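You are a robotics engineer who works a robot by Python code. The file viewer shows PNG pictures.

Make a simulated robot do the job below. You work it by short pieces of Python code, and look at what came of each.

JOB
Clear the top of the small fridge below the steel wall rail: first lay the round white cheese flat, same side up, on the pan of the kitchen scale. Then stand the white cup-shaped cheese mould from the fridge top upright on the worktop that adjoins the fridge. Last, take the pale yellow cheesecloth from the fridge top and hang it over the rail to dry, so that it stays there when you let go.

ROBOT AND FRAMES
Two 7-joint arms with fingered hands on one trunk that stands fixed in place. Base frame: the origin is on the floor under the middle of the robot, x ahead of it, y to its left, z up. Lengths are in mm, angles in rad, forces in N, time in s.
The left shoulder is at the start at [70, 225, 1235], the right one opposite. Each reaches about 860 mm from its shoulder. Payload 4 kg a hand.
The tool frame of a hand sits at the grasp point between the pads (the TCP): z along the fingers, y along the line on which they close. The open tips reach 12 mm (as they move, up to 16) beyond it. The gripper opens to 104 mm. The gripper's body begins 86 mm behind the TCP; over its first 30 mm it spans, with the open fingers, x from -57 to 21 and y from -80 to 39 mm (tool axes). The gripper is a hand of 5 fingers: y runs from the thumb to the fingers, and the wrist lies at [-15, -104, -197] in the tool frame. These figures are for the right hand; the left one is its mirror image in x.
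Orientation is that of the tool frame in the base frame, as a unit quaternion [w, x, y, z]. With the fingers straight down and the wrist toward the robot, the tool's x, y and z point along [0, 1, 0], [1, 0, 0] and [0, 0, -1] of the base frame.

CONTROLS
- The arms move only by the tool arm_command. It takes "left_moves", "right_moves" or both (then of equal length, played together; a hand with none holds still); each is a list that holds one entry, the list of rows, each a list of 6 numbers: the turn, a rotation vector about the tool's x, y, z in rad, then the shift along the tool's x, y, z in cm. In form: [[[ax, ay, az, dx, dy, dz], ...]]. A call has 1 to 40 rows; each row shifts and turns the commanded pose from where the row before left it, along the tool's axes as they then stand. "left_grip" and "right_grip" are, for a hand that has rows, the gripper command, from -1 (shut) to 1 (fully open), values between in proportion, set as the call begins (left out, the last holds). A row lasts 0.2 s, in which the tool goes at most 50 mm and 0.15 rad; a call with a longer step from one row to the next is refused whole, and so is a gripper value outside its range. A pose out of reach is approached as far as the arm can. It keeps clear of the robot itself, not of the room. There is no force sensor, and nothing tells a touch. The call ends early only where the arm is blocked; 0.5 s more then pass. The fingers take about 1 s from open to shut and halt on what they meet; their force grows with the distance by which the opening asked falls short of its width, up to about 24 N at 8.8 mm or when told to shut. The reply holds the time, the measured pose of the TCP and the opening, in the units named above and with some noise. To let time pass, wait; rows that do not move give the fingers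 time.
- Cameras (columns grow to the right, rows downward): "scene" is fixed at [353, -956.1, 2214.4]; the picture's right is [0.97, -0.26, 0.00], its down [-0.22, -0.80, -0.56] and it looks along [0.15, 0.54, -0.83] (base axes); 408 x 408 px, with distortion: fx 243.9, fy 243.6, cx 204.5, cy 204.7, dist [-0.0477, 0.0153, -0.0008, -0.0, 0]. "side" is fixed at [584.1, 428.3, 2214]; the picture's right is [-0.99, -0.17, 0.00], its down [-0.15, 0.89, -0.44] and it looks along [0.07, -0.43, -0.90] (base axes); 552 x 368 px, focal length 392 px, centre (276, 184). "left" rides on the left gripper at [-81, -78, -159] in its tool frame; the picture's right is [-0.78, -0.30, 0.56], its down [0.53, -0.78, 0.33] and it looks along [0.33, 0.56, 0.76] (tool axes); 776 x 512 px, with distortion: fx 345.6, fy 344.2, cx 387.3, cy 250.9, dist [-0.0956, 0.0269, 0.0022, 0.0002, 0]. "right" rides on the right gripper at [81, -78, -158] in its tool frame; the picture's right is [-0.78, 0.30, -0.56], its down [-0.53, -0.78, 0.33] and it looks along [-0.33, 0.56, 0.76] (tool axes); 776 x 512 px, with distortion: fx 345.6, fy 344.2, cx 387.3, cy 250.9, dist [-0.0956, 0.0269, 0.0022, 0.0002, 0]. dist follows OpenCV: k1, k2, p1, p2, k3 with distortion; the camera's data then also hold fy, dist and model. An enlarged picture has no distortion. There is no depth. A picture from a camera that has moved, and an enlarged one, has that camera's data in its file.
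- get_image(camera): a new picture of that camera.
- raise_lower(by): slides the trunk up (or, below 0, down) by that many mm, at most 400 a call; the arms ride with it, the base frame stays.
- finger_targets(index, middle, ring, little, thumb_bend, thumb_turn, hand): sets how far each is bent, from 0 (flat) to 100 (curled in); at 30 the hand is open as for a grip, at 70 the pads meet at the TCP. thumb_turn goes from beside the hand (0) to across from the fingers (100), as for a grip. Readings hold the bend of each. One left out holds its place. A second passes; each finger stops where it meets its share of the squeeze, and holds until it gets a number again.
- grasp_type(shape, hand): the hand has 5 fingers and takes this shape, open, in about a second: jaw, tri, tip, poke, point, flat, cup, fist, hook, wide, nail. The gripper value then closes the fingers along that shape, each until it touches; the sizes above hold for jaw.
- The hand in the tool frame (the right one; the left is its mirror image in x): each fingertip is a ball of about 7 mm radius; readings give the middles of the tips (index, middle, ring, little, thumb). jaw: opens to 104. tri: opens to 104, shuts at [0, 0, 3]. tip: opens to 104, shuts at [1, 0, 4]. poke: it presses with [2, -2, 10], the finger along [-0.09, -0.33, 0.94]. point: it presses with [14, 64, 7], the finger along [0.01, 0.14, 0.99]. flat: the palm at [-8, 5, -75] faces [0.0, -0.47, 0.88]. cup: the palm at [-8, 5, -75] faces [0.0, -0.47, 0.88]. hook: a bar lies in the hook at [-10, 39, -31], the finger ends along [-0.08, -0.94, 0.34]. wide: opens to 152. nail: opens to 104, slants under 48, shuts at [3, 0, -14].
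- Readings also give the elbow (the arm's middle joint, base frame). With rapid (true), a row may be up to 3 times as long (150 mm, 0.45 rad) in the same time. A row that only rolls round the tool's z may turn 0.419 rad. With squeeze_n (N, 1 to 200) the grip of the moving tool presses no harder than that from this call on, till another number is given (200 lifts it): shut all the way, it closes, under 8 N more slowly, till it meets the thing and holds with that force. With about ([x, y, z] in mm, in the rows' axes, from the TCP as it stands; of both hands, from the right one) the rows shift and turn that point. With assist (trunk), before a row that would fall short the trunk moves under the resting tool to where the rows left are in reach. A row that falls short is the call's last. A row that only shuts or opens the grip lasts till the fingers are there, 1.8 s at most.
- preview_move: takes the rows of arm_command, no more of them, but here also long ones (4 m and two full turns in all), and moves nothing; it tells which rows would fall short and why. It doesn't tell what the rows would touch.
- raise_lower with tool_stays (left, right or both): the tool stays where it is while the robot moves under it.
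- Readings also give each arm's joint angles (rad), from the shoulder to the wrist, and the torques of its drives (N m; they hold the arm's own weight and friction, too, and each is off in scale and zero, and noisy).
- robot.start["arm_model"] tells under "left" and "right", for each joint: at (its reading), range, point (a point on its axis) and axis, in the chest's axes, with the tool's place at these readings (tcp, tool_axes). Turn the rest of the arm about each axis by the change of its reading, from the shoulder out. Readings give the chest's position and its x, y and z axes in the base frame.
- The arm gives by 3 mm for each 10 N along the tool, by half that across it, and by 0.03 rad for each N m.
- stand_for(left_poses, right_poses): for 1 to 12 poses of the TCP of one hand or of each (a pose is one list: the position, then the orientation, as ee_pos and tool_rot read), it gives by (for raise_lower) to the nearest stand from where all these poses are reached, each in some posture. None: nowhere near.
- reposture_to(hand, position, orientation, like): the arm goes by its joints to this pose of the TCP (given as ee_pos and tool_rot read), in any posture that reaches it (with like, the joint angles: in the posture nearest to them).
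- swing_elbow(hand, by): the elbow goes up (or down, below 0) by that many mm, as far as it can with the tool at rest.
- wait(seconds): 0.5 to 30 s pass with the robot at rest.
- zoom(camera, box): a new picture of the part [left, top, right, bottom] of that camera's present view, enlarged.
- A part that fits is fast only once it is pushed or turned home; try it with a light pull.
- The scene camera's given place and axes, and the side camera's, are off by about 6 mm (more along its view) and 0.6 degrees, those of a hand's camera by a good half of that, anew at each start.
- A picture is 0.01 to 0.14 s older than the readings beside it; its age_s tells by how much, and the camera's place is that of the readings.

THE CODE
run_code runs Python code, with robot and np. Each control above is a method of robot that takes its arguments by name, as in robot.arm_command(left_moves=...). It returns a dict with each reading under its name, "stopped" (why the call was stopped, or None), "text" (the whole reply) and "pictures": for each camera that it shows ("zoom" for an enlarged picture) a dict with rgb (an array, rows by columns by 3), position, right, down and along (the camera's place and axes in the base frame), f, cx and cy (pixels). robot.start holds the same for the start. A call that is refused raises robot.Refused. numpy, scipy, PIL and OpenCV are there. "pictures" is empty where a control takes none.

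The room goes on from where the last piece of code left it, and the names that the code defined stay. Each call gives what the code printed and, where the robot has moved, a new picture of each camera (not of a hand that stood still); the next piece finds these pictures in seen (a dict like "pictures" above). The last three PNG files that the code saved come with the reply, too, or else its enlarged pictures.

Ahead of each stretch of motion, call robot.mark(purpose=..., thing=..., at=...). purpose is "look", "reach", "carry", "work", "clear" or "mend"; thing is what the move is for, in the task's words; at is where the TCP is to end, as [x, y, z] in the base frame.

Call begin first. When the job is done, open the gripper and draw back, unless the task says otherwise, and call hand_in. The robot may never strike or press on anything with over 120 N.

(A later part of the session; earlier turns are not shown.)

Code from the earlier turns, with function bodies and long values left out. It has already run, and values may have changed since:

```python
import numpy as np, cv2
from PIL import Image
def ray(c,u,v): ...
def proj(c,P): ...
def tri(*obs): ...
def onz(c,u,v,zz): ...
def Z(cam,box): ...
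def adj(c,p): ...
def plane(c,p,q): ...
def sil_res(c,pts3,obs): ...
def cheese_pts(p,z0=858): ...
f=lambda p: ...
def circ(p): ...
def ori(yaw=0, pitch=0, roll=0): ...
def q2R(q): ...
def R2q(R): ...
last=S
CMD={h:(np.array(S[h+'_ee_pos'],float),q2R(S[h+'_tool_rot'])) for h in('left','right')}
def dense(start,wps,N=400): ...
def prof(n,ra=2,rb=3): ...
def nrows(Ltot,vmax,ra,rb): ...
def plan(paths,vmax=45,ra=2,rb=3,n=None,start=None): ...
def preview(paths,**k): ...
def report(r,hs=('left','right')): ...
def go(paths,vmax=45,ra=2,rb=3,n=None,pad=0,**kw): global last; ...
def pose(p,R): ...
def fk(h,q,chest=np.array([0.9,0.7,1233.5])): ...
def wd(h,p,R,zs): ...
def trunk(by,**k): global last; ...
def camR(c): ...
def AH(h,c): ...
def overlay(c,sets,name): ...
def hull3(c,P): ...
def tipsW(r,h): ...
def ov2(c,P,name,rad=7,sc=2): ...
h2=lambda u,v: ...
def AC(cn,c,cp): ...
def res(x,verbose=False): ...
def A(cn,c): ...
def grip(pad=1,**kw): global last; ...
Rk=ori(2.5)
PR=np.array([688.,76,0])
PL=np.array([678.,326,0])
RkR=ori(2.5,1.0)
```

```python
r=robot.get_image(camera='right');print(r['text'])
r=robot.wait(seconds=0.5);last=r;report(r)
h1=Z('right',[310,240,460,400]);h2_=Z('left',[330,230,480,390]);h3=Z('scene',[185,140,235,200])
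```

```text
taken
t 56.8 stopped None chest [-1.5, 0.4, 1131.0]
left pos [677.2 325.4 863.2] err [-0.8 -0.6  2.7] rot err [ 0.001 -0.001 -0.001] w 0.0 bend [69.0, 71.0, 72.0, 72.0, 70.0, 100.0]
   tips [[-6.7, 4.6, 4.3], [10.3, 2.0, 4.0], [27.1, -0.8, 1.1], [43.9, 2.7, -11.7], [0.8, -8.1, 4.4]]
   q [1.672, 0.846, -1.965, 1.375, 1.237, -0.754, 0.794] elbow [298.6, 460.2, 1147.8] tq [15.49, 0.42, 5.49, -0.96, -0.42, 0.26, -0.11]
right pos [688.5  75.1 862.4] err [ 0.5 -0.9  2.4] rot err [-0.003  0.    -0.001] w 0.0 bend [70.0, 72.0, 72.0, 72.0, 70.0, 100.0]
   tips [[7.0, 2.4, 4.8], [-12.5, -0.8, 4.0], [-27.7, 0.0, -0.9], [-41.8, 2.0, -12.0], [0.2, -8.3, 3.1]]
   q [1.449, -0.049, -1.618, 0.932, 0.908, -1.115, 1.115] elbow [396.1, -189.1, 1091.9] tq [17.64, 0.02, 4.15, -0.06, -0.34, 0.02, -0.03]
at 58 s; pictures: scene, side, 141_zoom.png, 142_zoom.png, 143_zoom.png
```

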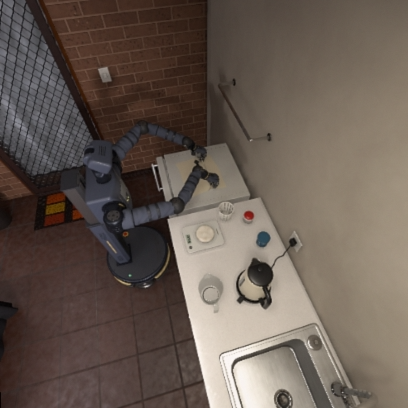

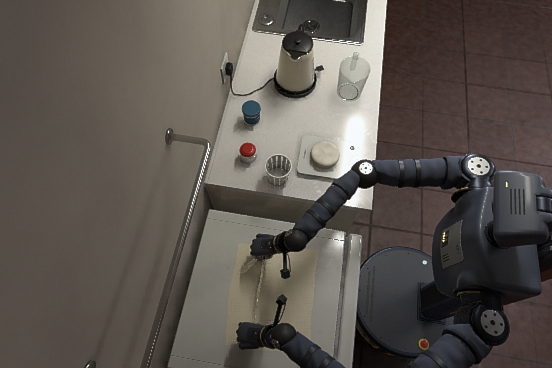

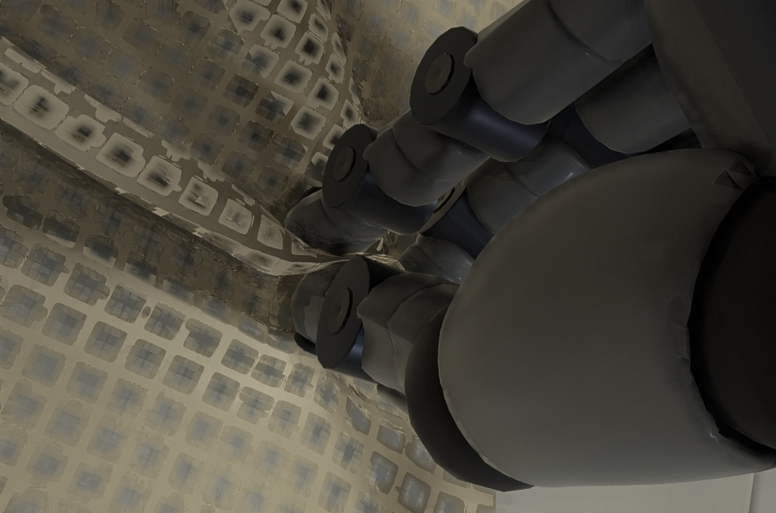

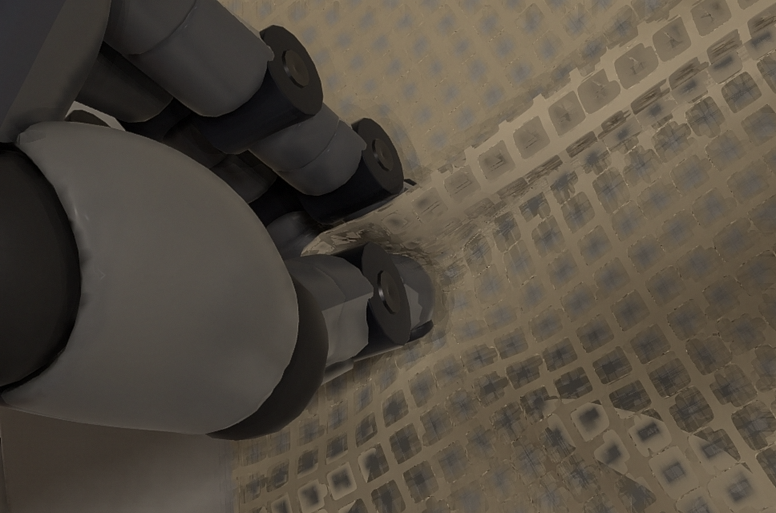

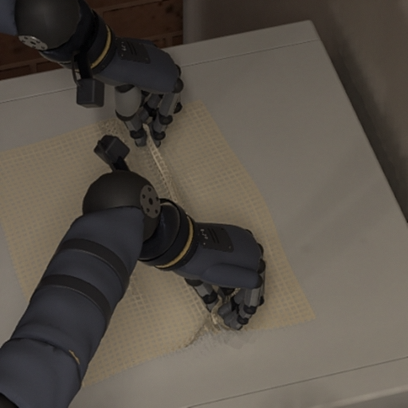

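```python
robot.mark(purpose='carry',thing='pale yellow cheesecloth',at=[870,22,1395])
def both(xs):
    # xs: list of (x,yR,z,pitch,yawR,yawL,gap,dxL)
    return {'right':[([x,y,zz],ori(a,p)) for x,y,zz,p,a,b,g,dx in xs],'left':[([x+dx,y+g,zz],ori(b,p)) for x,y,zz,p,a,b,g,dx in xs]}
path=both([(688,76.5,895,1,2.5,2.5,249,-10),(686,72,1000,10,2.5,2.5,248,-8)])
pr=preview(path,vmax=25,rb=1)
if 'every row' in pr['text']:
    go(path,vmax=25,rb=1)
    h3=Z('scene',[160,120,250,210])
```

```text
8 rows: every row is in reach
left fingertips at the last pose, as now bent (base frame): [[683.0, 315.0, 997.0], [680.0, 331.0, 996.0], [677.0, 348.0, 999.0], [676.0, 364.0, 1012.0], [671.0, 321.0, 995.0]]
right fingertips at the last pose, as now bent (base frame): [[690.0, 79.0, 996.0], [688.0, 60.0, 995.0], [688.0, 44.0, 999.0], [689.0, 30.0, 1012.0], [680.0, 71.0, 995.0]]
t 61.2 stopped None chest [1.1, 0.8, 1136.6]
right pos [686.5  70.5 999.2] err [ 0.5 -1.5 -0.8] rot err [-0.004  0.005 -0.003] w 0.0 bend [70.0, 72.0, 72.0, 72.0, 70.0, 100.0]
   tips [[7.0, 2.4, 4.8], [-12.5, -0.8, 4.0], [-27.7, 0.0, -0.9], [-41.8, 2.0, -12.0], [0.2, -8.3, 3.1]]
   q [1.639, 0.044, -1.55, 1.168, 0.88, -1.26, 1.187] elbow [398.3, -216.9, 1159.5] tq [20.64, 0.05, 6.96, -0.51, -0.76, 0.33, -0.02]
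left pos [677.3 321.7 999.3] err [-0.7  1.7 -0.7] rot err [-0.002  0.003 -0.003] w 0.0 bend [69.0, 71.0, 72.0, 72.0, 70.0, 100.0]
   tips [[-6.1, 4.1, 5.3], [10.3, 2.0, 4.0], [27.1, -0.8, 1.1], [43.9, 2.7, -11.7], [0.8, -8.1, 4.4]]
   q [1.885, 0.948, -1.906, 1.559, 1.171, -0.871, 0.852] elbow [268.2, 481.3, 1193.8] tq [15.99, -2.41, 6.93, -1.14, -0.5, 0.59, -0.1]
at 62 s; pictures: scene, right, left, side, 147_zoom.png
```

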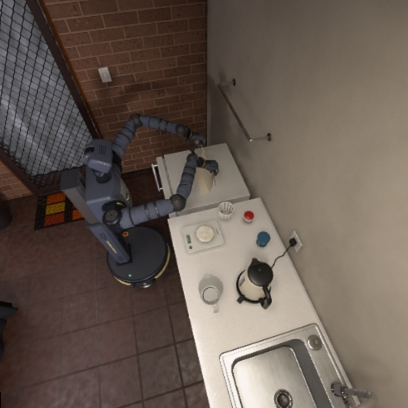

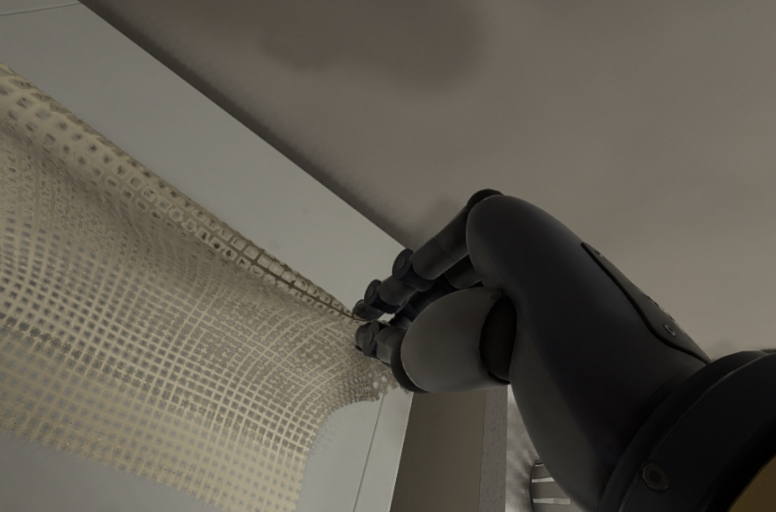

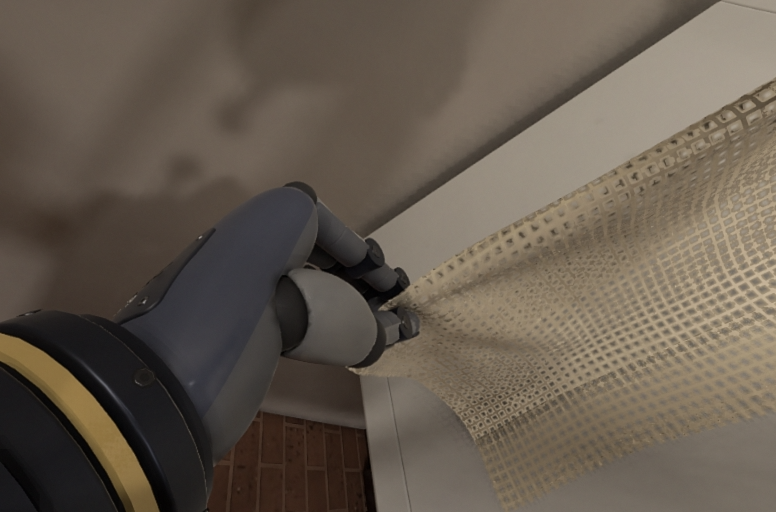

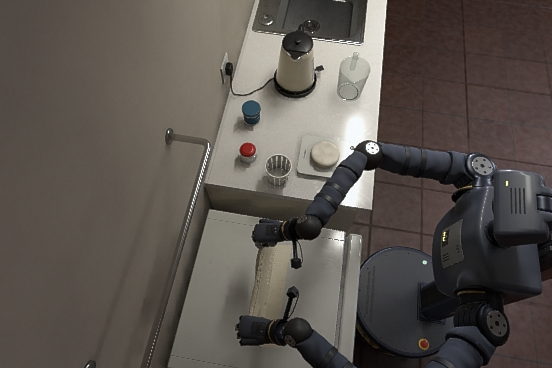

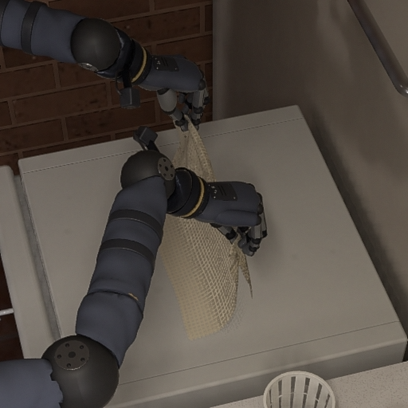

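```python
print(last['trunk travel left (down, up)'] if 'trunk travel left (down, up)' in last else last.keys())
trunk(300)
for h in CMD: print(h,CMD[h][0])
path=both([(715,52,1400,30,4,2.5,248,-4),(785,24,1478,52,6,3,247,0)])
pr=preview(path,vmax=30)
if 'every row' in pr['text']:
    go(path,vmax=30)
    h3=Z('scene',[185,75,285,175])
```

```text
[-630.0, 310.0]
dz 299.20000000000005
t 66.9 stopped None chest [0.2, 0.8, 1435.8]
left pos [ 678.   321.5 1297.7] err [ 0.   1.5 -2.3] rot err [-0.001  0.005 -0.003] w 0.0 bend [69.0, 71.0, 72.0, 72.0, 70.0, 100.0]
   tips [[-6.1, 4.1, 5.3], [10.3, 2.0, 4.0], [27.1, -0.8, 1.1], [43.9, 2.7, -11.7], [0.8, -8.1, 4.4]]
   q [1.894, 0.944, -1.918, 1.555, 1.18, -0.866, 0.852] elbow [272.3, 476.5, 1496.6] tq [16.54, -1.66, 7.11, -1.39, -0.46, 0.45, -0.12]
right pos [ 687.5   71.3 1298.4] err [ 1.5 -0.7 -1.6] rot err [-0.005  0.006 -0.001] w 0.0 bend [70.0, 72.0, 72.0, 72.0, 70.0, 100.0]
   tips [[7.0, 2.4, 4.8], [-12.5, -0.8, 4.0], [-27.7, 0.0, -0.9], [-41.8, 2.0, -12.0], [0.2, -8.3, 3.1]]
   q [1.642, 0.044, -1.555, 1.164, 0.887, -1.257, 1.187] elbow [400.6, -218.7, 1458.0] tq [21.39, 0.8, 6.96, -0.29, -0.75, 0.23, -0.02]
left [ 678.  320. 1300.]
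right [ 686.   72. 1300.]
11 rows: every row is in reach
left fingertips at the last pose, as now bent (base frame): [[791.0, 266.0, 1478.0], [788.0, 282.0, 1477.0], [784.0, 299.0, 1477.0], [774.0, 315.0, 1487.0], [783.0, 272.0, 1469.0]]
right fingertips at the last pose, as now bent (base frame): [[790.0, 31.0, 1476.0], [790.0, 12.0, 1473.0], [789.0, -5.0, 1477.0], [782.0, -19.0, 1486.0], [784.0, 23.0, 1469.0]]
t 70.2 stopped None chest [0.4, 1.1, 1433.6]
right pos [ 785.1   23.5 1476.6] err [ 0.1 -0.5 -1.4] rot err [ 0.    -0.     0.001] w 0.0 bend [70.0, 72.0, 72.0, 72.0, 70.0, 100.0]
   tips [[7.0, 2.4, 4.8], [-12.2, -1.6, 2.1], [-27.7, 0.0, -0.9], [-42.2, 1.5, -12.3], [0.2, -8.3, 3.1]]
   q [1.745, 0.194, -1.592, 1.218, 0.232, -0.927, 1.47] elbow [395.0, -268.4, 1490.5] tq [21.81, 0.22, 7.09, -0.84, -0.99, -0.03, 0.02]
left pos [ 784.5  271.9 1477.7] err [-0.5  0.9 -0.3] rot err [-0.003 -0.    -0.002] w 0.0 bend [70.0, 71.0, 72.0, 72.0, 70.0, 100.0]
   tips [[-5.0, 3.7, 3.9], [10.3, 2.0, 4.0], [27.1, -0.8, 1.1], [43.9, 2.7, -11.7], [0.8, -8.1, 4.4]]
   q [1.826, 0.801, -1.709, 1.463, 0.271, -0.71, 1.454] elbow [305.3, 448.5, 1493.9] tq [17.5, -0.45, 7.52, -1.12, -0.87, 0.19, -0.07]
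at 71 s; pictures: scene, right, left, side, 152_zoom.png
```

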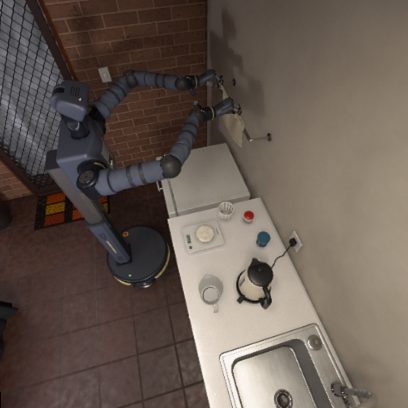

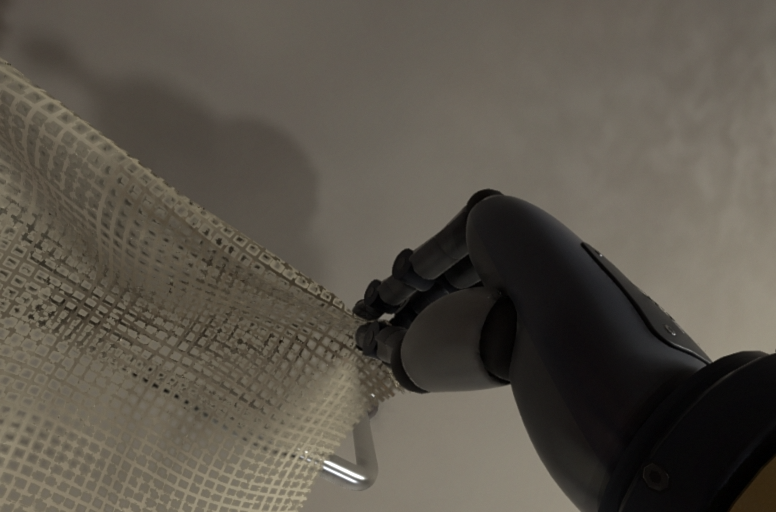

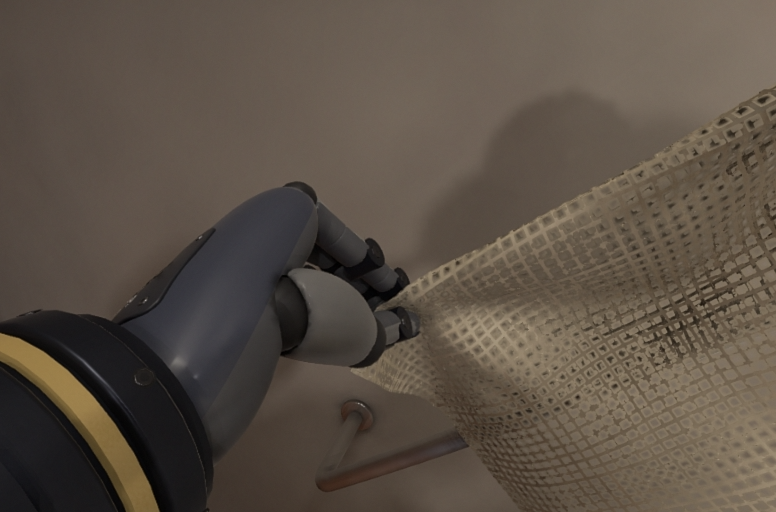

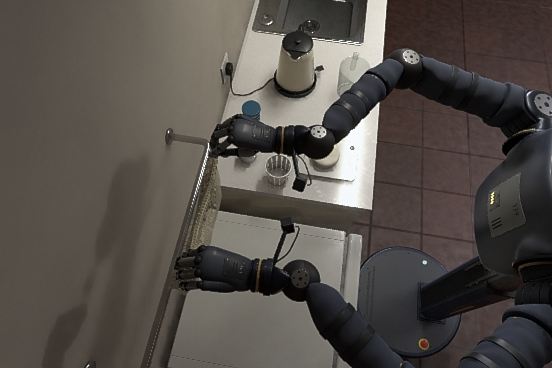

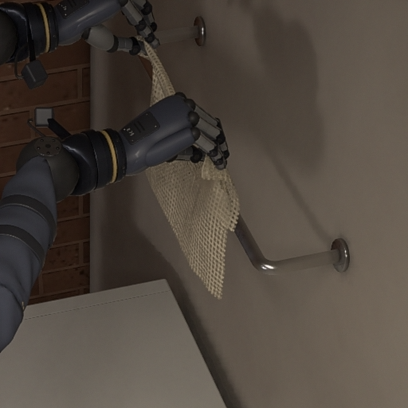

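```python
def bright(c,name,g=0.6,sc=2,P=None):
    im=cv2.resize(np.ascontiguousarray(c['rgb']),None,fx=sc,fy=sc,interpolation=cv2.INTER_CUBIC)
    im=(255*(im/255.)**g).astype(np.uint8)
    if P is not None:
        for u,v in P: cv2.circle(im,(int((u+.5)*sc),int((v+.5)*sc)),2,(255,0,0),-1)
    Image.fromarray(im).save(name)
k1=Z('scene',[200,85,268,153]);k2=Z('side',[150,130,260,270]);k3=Z('right',[0,200,450,512])
bright(k1,'o1.png');bright(k2,'o2.png');bright(k3,'o3.png',sc=1.5)
```

```text
at 74 s; pictures: o1.png, o2.png, o3.png
```

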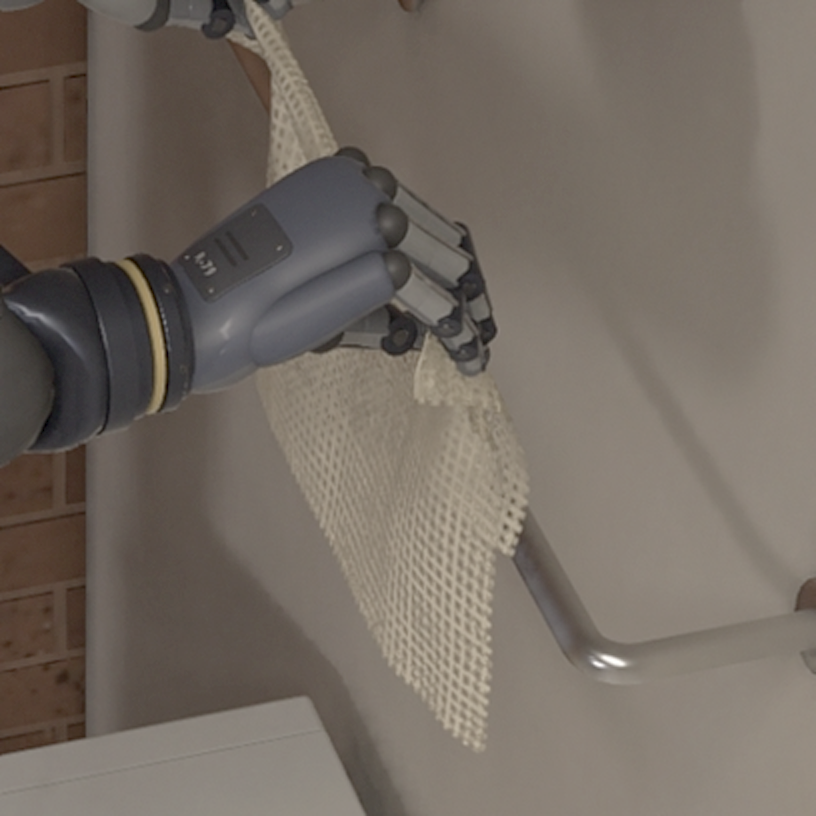

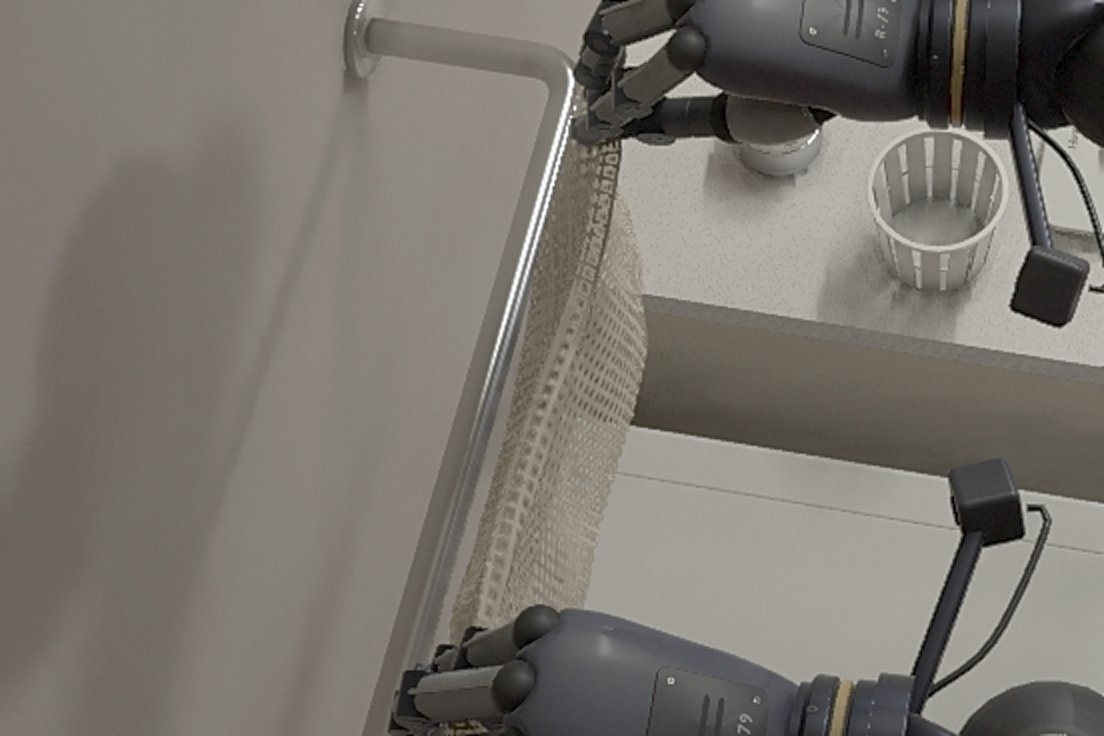

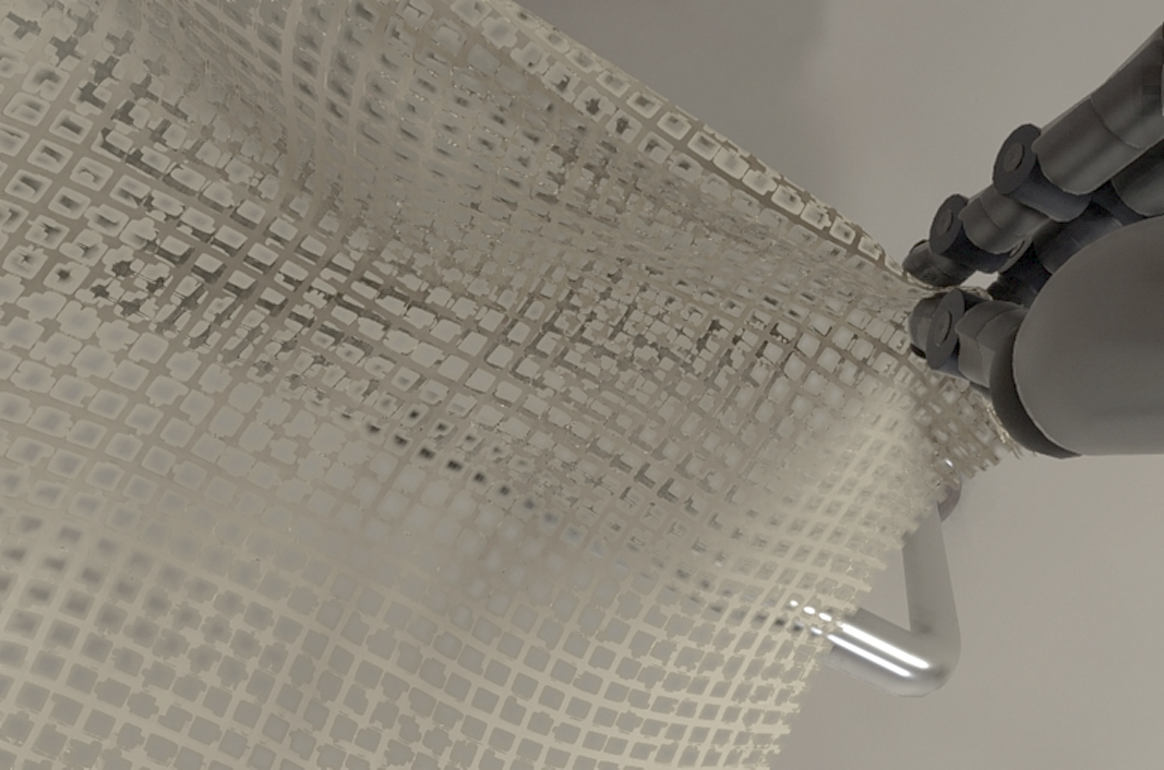

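```python
def ony(c,u,v,y):
    o,d=ray(c,u,v);return (o+d*(y-o[1])/d[1]).round(1)
def onx(c,u,v,x):
    o,d=ray(c,u,v);return (o+d*(x-o[0])/d[0]).round(1)
c=A('scene',k1)
for y in(-25,-15,0): print(y,'short',ony(c,511/2,556/2,y),'long',ony(c,482/2,752/2,y))
print('tcp px',proj(c,np.array(last['right_ee_pos']))*2)
cr=A('right',seen['right']);cl=A('left',seen['left'])
print('rail via left cam',onx(cl,340,481,836),onx(cl,450,443,836),' right cam',onx(cr,335,468,836))
n1=plane(cl,(340,481),(450,443))
print(onz(cl,340,481,1353),onz(cl,450,443,1353))
```

```text
-25 short [ 811.   -25.  1383.7] long [ 811.9  -25.  1269. ]
-15 short [ 815.9  -15.  1374.8] long [ 816.7  -15.  1258.8]
0 short [ 823.2    0.  1361.4] long [ 824.1   -0.  1243.6]
tcp px [[440.84821112 314.83314442]]
rail via left cam [ 836.   455.6 1347.6] [ 836.   330.4 1348.1]  right cam [ 836.   -34.3 1354.4]
[ 828.7  446.7 1353. ] [ 829.4  326.1 1353. ]
at 74 s; pictures: none, as the robot has not moved
```

```python
c=A('right',k3)
print([onx(c,u/1.5,v/1.5,805) for u,v in[(100,290),(200,350),(430,460),(600,560),(780,630)]])
path=both([(808,23,1498,55,7,3,247,0),(845,22,1502,58,8,3,247,0),(876,22,1494,58,8,3,247,0)])
print(wd('right',*path['right'][-1],1434))
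pr=preview(path,vmax=18)
if 'every row' in pr['text']:
    go(path,vmax=18)
    k1=Z('scene',[208,82,276,150]);k2=Z('side',[130,130,240,290])
    bright(k1,'o1.png');bright(k2,'o2.png')
```

```text
[array([ 805. ,  173.6, 1372. ]), array([ 805. ,  151.6, 1369.8]), array([ 805. ,   98.9, 1370.1]), array([ 805. ,   52.2, 1366. ]), array([ 805. ,    2.4, 1370.1])]
626.0
9 rows: every row is in reach
left fingertips at the last pose, as now bent (base frame): [[881.0, 264.0, 1495.0], [879.0, 280.0, 1493.0], [875.0, 297.0, 1493.0], [864.0, 313.0, 1502.0], [875.0, 270.0, 1485.0]]
right fingertips at the last pose, as now bent (base frame): [[881.0, 29.0, 1492.0], [880.0, 10.0, 1489.0], [881.0, -6.0, 1493.0], [873.0, -22.0, 1500.0], [875.0, 21.0, 1484.0]]
t 78.8 stopped None chest [0.6, 1.0, 1433.4]
right pos [ 878.1   21.5 1491.7] err [ 2.1 -0.5 -2.3] rot err [ 0.002  0.    -0.003] w 0.0 bend [70.0, 72.0, 72.0, 72.0, 70.0, 100.0]
   tips [[7.0, 2.4, 4.8], [-12.2, -1.6, 2.1], [-27.7, 0.0, -0.9], [-42.2, 1.5, -12.3], [0.2, -8.3, 3.1]]
   q [1.7, -0.061, -1.581, 0.548, 0.087, -0.476, 1.524] elbow [395.9, -187.9, 1475.0] tq [23.68, 1.06, 4.05, -0.54, -0.61, -0.08, 0.02]
left pos [ 876.3  271.4 1494.1] err [0.3 2.4 0.1] rot err [-0.001 -0.002 -0.001] w 0.0 bend [70.0, 71.0, 72.0, 72.0, 70.0, 100.0]
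   tips [[-5.0, 3.7, 3.9], [10.3, 2.0, 4.0], [27.1, -0.8, 1.1], [43.9, 2.7, -11.7], [0.8, -8.1, 4.4]]
   q [1.726, 0.538, -1.637, 0.941, 0.082, -0.452, 1.548] elbow [361.2, 375.2, 1480.0] tq [20.65, -0.13, 5.85, -0.25, -0.62, -0.17, -0.02]
at 80 s; pictures: scene, right, left, side, o1.png, o2.png
```

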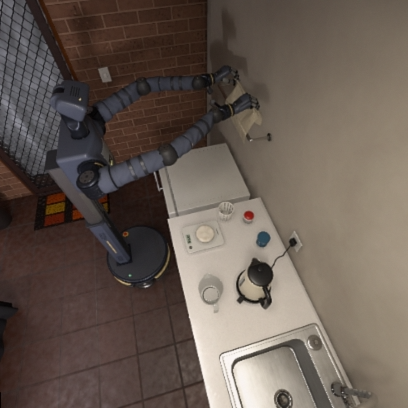

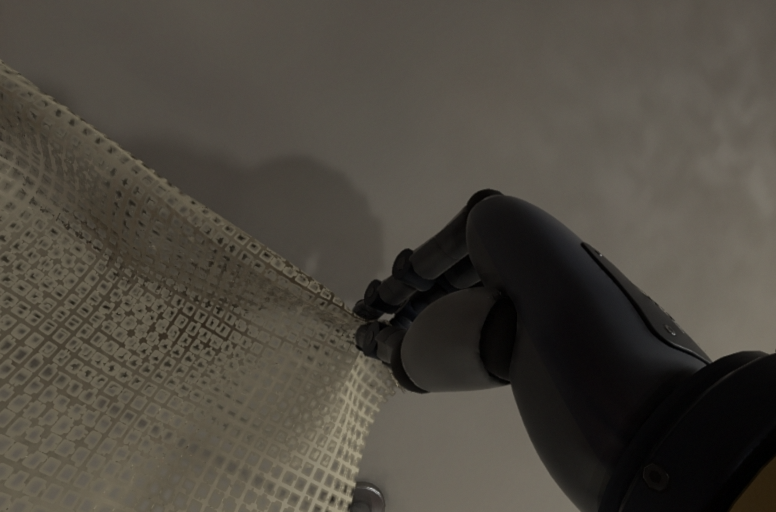

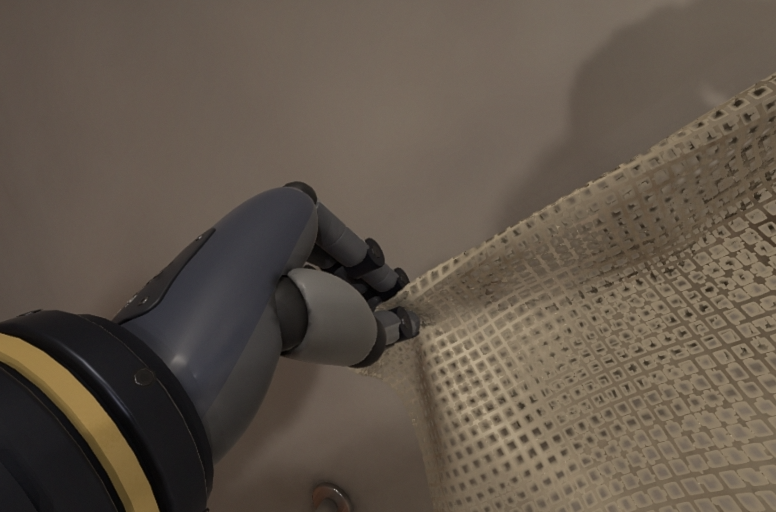

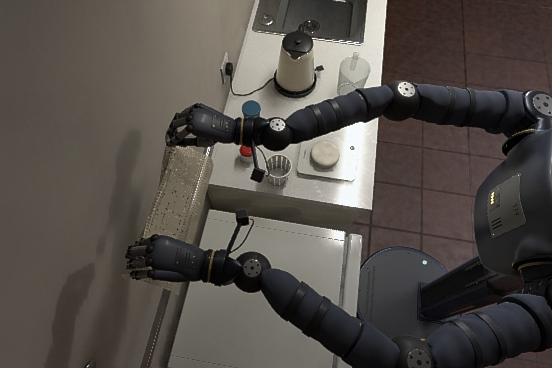

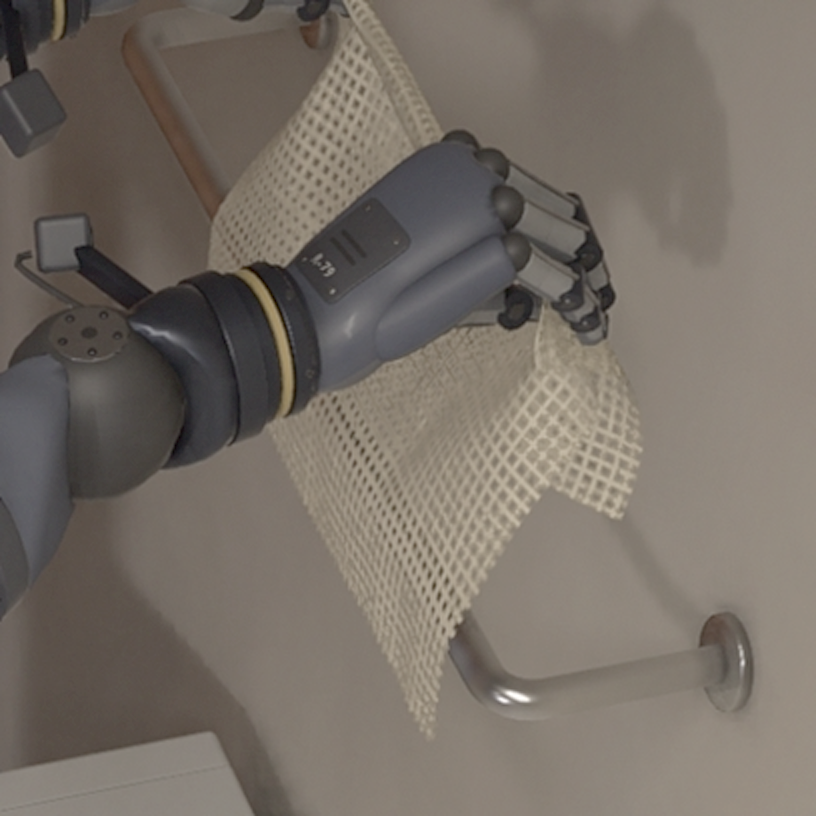

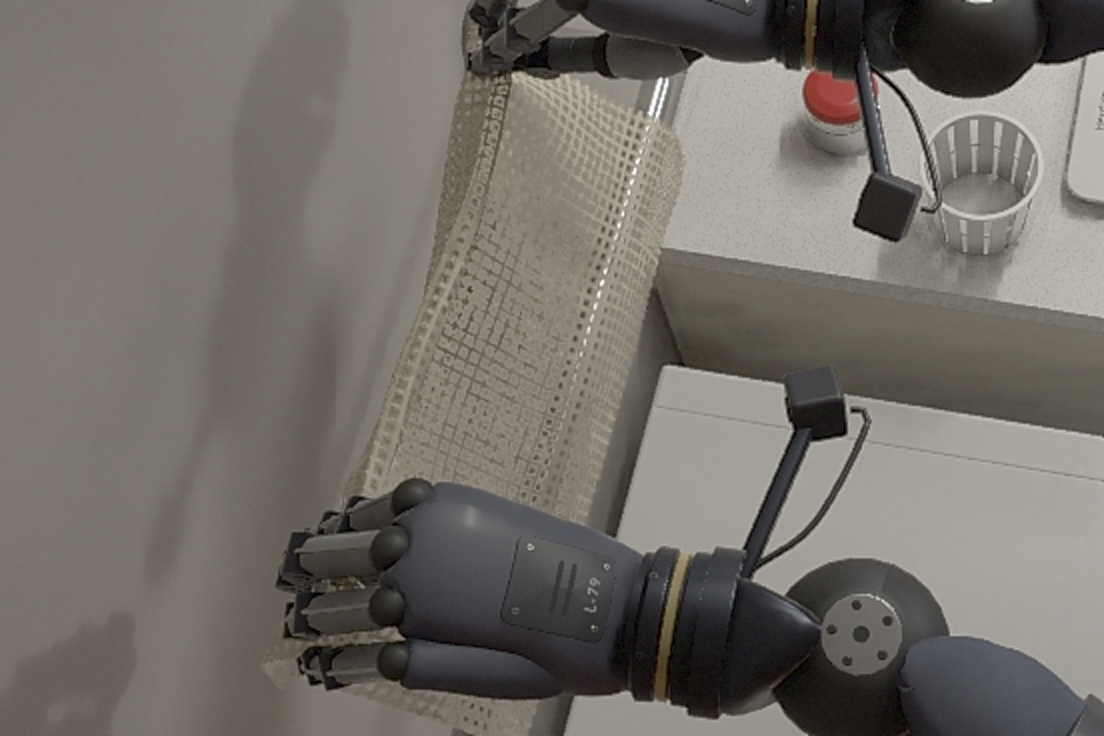

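```python
robot.mark(purpose='carry',thing='pale yellow cheesecloth',at=[866,22,1398])
path=both([(864,22,1470,55,8,3,247,0),(851,22,1440,51,8,3,247,0),(852,22,1412,47,8,3,247,0),(866,22,1398,45,8,3,247,0)])
print([wd('right',*w,1434) for w in path['right']])
pr=preview(path,vmax=14)
if 'every row' in pr['text']:
    go(path,vmax=14)
    k1=Z('scene',[205,90,273,158]);k2=Z('side',[140,130,250,300])
    bright(k1,'o1.png');bright(k2,'o2.png')
```

```text
[614.0, 603.0, 606.0, 621.0]
11 rows: every row is in reach
left fingertips at the last pose, as now bent (base frame): [[871.0, 265.0, 1398.0], [869.0, 280.0, 1396.0], [865.0, 297.0, 1397.0], [856.0, 313.0, 1408.0], [863.0, 270.0, 1389.0]]
right fingertips at the last pose, as now bent (base frame): [[870.0, 29.0, 1396.0], [870.0, 9.0, 1393.0], [871.0, -7.0, 1397.0], [865.0, -21.0, 1406.0], [864.0, 21.0, 1389.0]]
t 83.2 stopped None chest [0.4, 1.2, 1433.6]
right pos [ 867.9   22.  1397.3] err [ 1.9  0.  -0.7] rot err [-0.     0.     0.001] w 0.0 bend [70.0, 72.0, 72.0, 72.0, 71.0, 100.0]
   tips [[7.0, 2.4, 4.8], [-12.0, 0.4, 3.2], [-27.7, 0.0, -0.9], [-42.2, 1.5, -12.3], [0.2, -8.3, 3.1]]
   q [1.637, -0.033, -1.627, 0.616, 0.4, -0.531, 1.288] elbow [396.9, -193.8, 1454.9] tq [23.3, 0.83, 4.37, -0.43, -0.72, 0.22, 0.05]
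left pos [ 866.1  271.4 1396.6] err [ 0.1  2.4 -1.4] rot err [-0.001 -0.    -0.001] w 0.0 bend [70.0, 71.0, 72.0, 72.0, 70.0, 100.0]
   tips [[-5.0, 3.7, 3.9], [10.3, 2.0, 4.0], [27.1, -0.8, 1.1], [43.9, 2.7, -11.7], [0.8, -8.1, 4.4]]
   q [1.712, 0.546, -1.777, 0.972, 0.403, -0.471, 1.386] elbow [362.5, 378.7, 1473.8] tq [20.73, 0.09, 5.68, -0.76, -0.68, 0.07, 0.0]
at 84 s; pictures: scene, right, left, side, o1.png, o2.png
```

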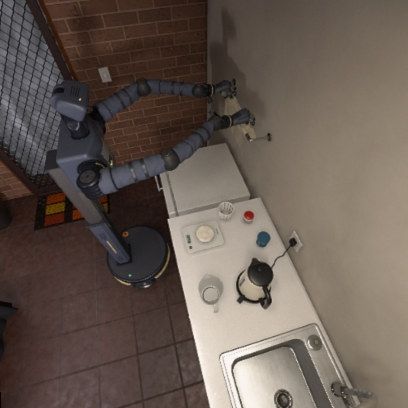

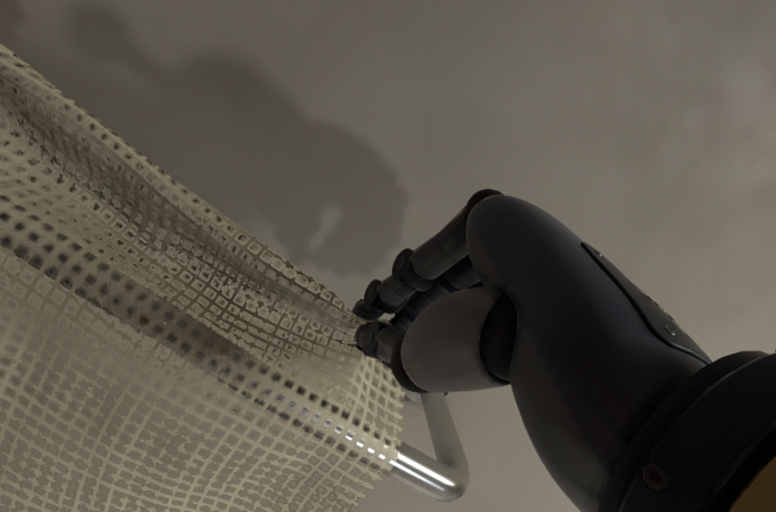

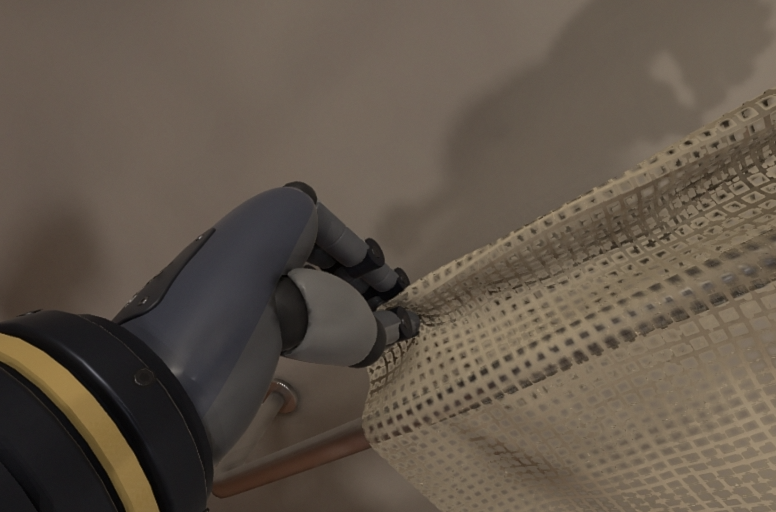

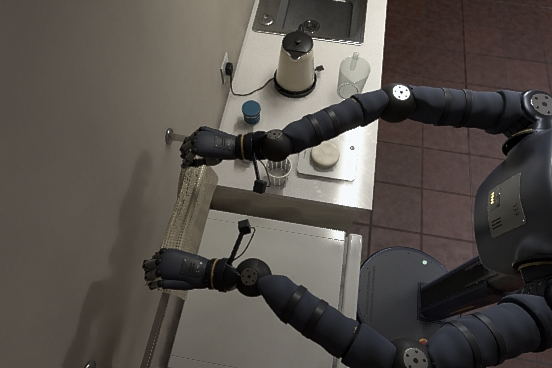

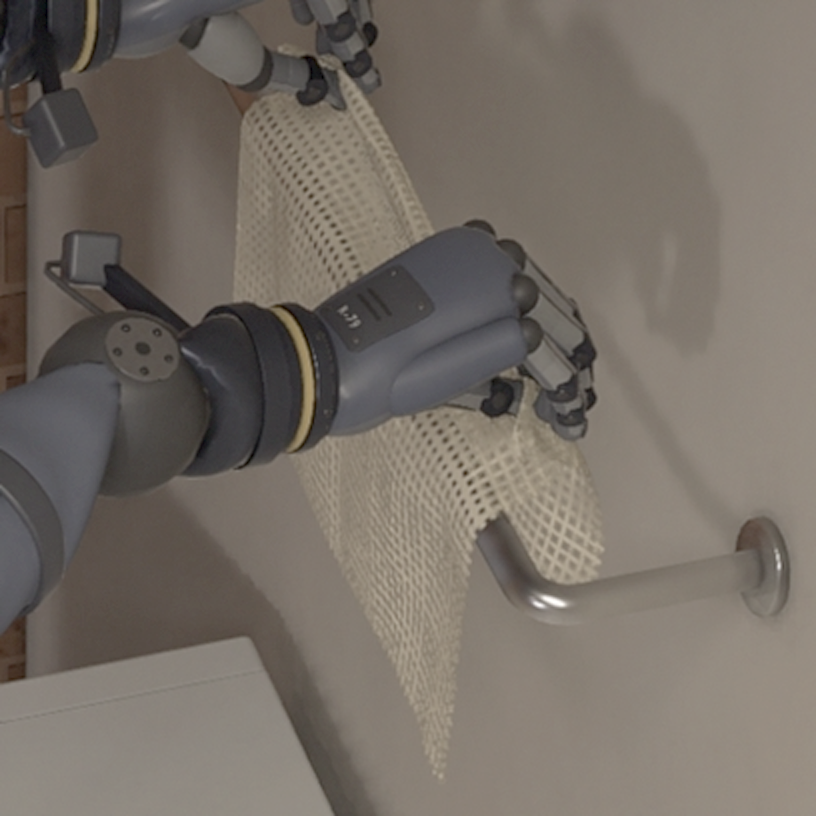

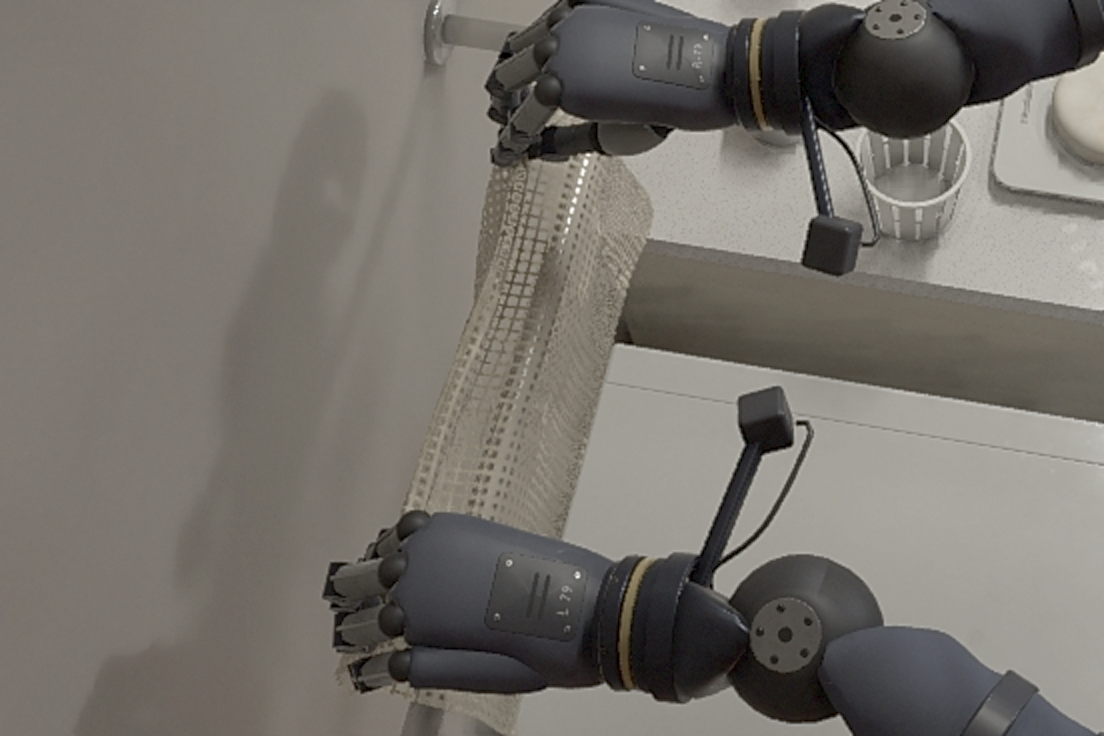

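```python
c=A('scene',k1)
print('front corner',onx(c,441/2,780/2,822),ony(c,441/2,780/2,-15))
print('front hem',[onx(c,u/2,v/2,815) for u,v in[(380,640),(335,555),(295,460)]])
print('edge on rail',onz(c,497/2,515/2,1362),onz(c,255/2,103/2,1362))
```

```text
front corner [ 822.   -38.3 1222.6] [ 833.8  -15.  1197.4]
front hem [array([ 815. ,   37.9, 1246.6]), array([ 815. ,  105.2, 1244.3]), array([ 815. ,  170.8, 1252.3])]
edge on rail [ 838.   -17.6 1362. ] [ 831.5  312.5 1362. ]
at 84 s; pictures: none, as the robot has not moved
```

```python
robot.mark(purpose='clear',thing='pale yellow cheesecloth',at=[700,0,1470])
grip(right_grip=-0.52)
k1=Z('scene',[205,90,273,158]);k2=Z('side',[140,130,250,300])
bright(k1,'o1.png');bright(k2,'o2.png')
```

```text
t 85.8 stopped None chest [0.5, 1.1, 1433.6]
right pos [ 868.    21.7 1397.4] err [ 2.  -0.3 -0.6] rot err [ 0. -0. -0.] w 37.9 bend [56.0, 56.0, 56.0, 56.0, 55.0, 100.0]
   tips [[6.5, 26.2, 4.0], [-11.2, 25.4, 3.6], [-26.9, 26.4, -0.1], [-41.5, 27.8, -11.4], [-0.1, -26.7, 2.9]]
   q [1.637, -0.033, -1.627, 0.616, 0.398, -0.531, 1.29] elbow [396.9, -193.8, 1454.9] tq [23.26, 0.46, 4.24, -0.62, -0.59, 0.32, 0.02]
at 87 s; pictures: scene, right, side, o1.png, o2.png
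```

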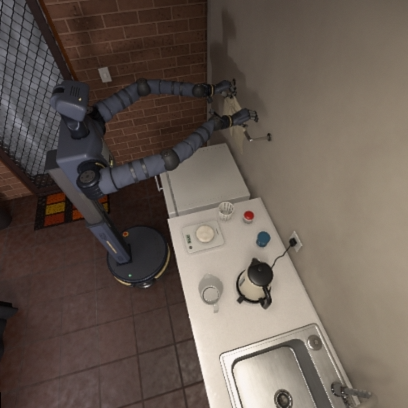

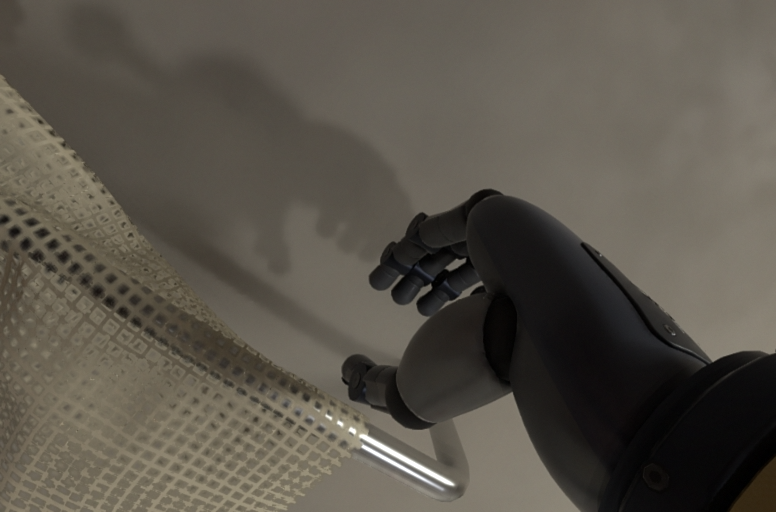

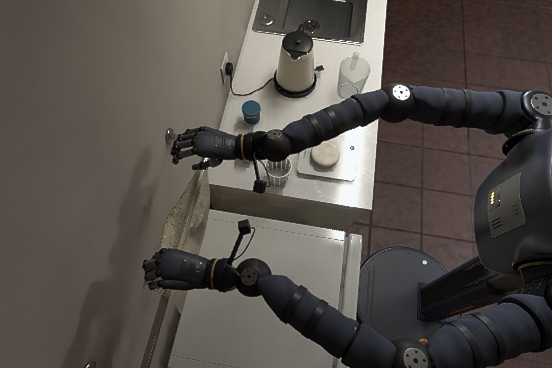

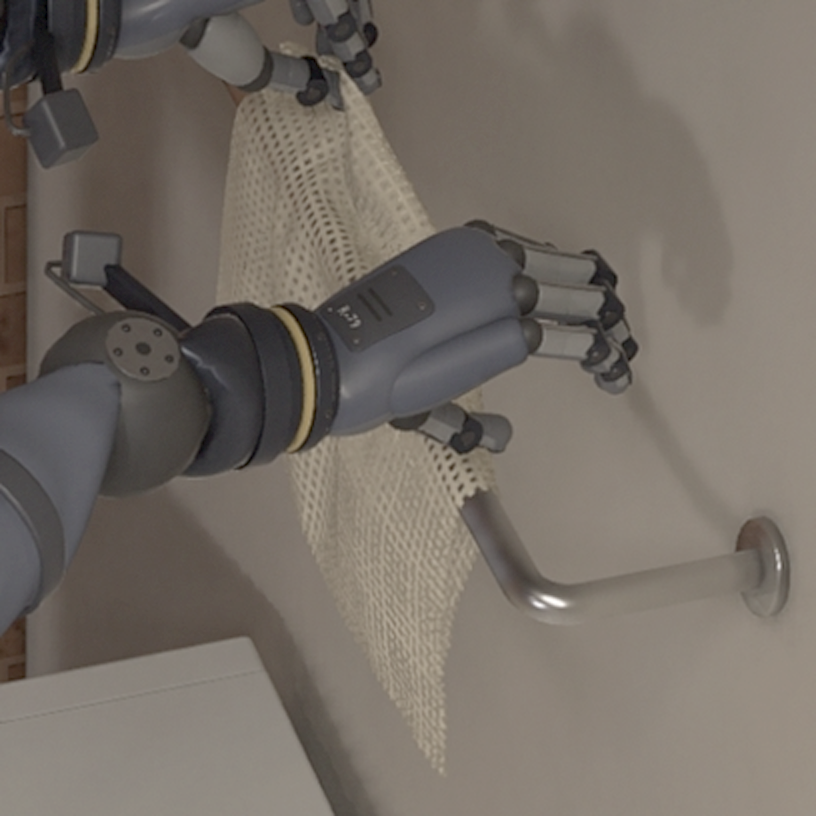

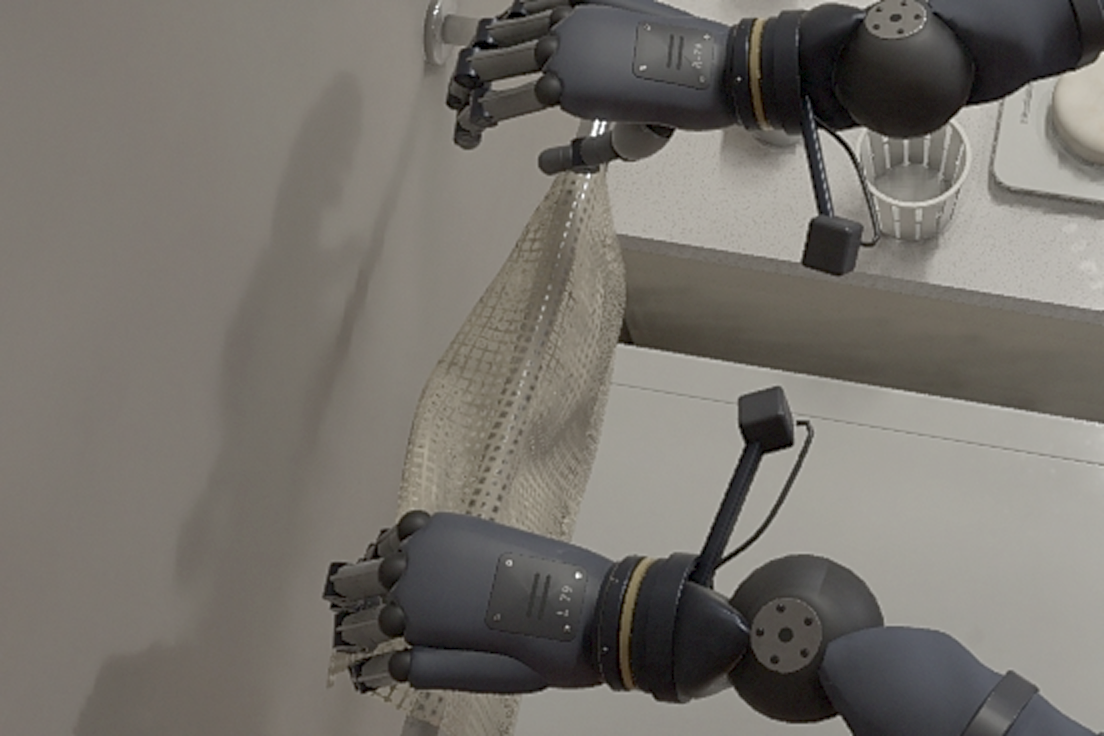

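```python
grip(left_grip=-0.28)
k1=Z('scene',[205,85,280,160]);k2=Z('side',[140,130,250,310])
bright(k1,'o1.png');bright(k2,'o2.png')
```

```text
t 90.5 stopped None chest [0.5, 1.1, 1433.6]
left pos [ 866.2  271.3 1396.6] err [ 0.2  2.3 -1.4] rot err [-0.001 -0.    -0.001] w 39.7 bend [55.0, 56.0, 56.0, 56.0, 54.0, 100.0]
   tips [[-5.3, 25.6, 3.3], [10.5, 26.1, 3.7], [27.6, 25.7, -0.5], [42.8, 28.5, -12.2], [-0.3, -26.7, 1.6]]
   q [1.712, 0.546, -1.777, 0.972, 0.403, -0.471, 1.386] elbow [362.5, 378.7, 1473.8] tq [21.16, -0.09, 5.95, -0.87, -0.56, 0.13, -0.04]
at 91 s; pictures: scene, left, side, o1.png, o2.png
```

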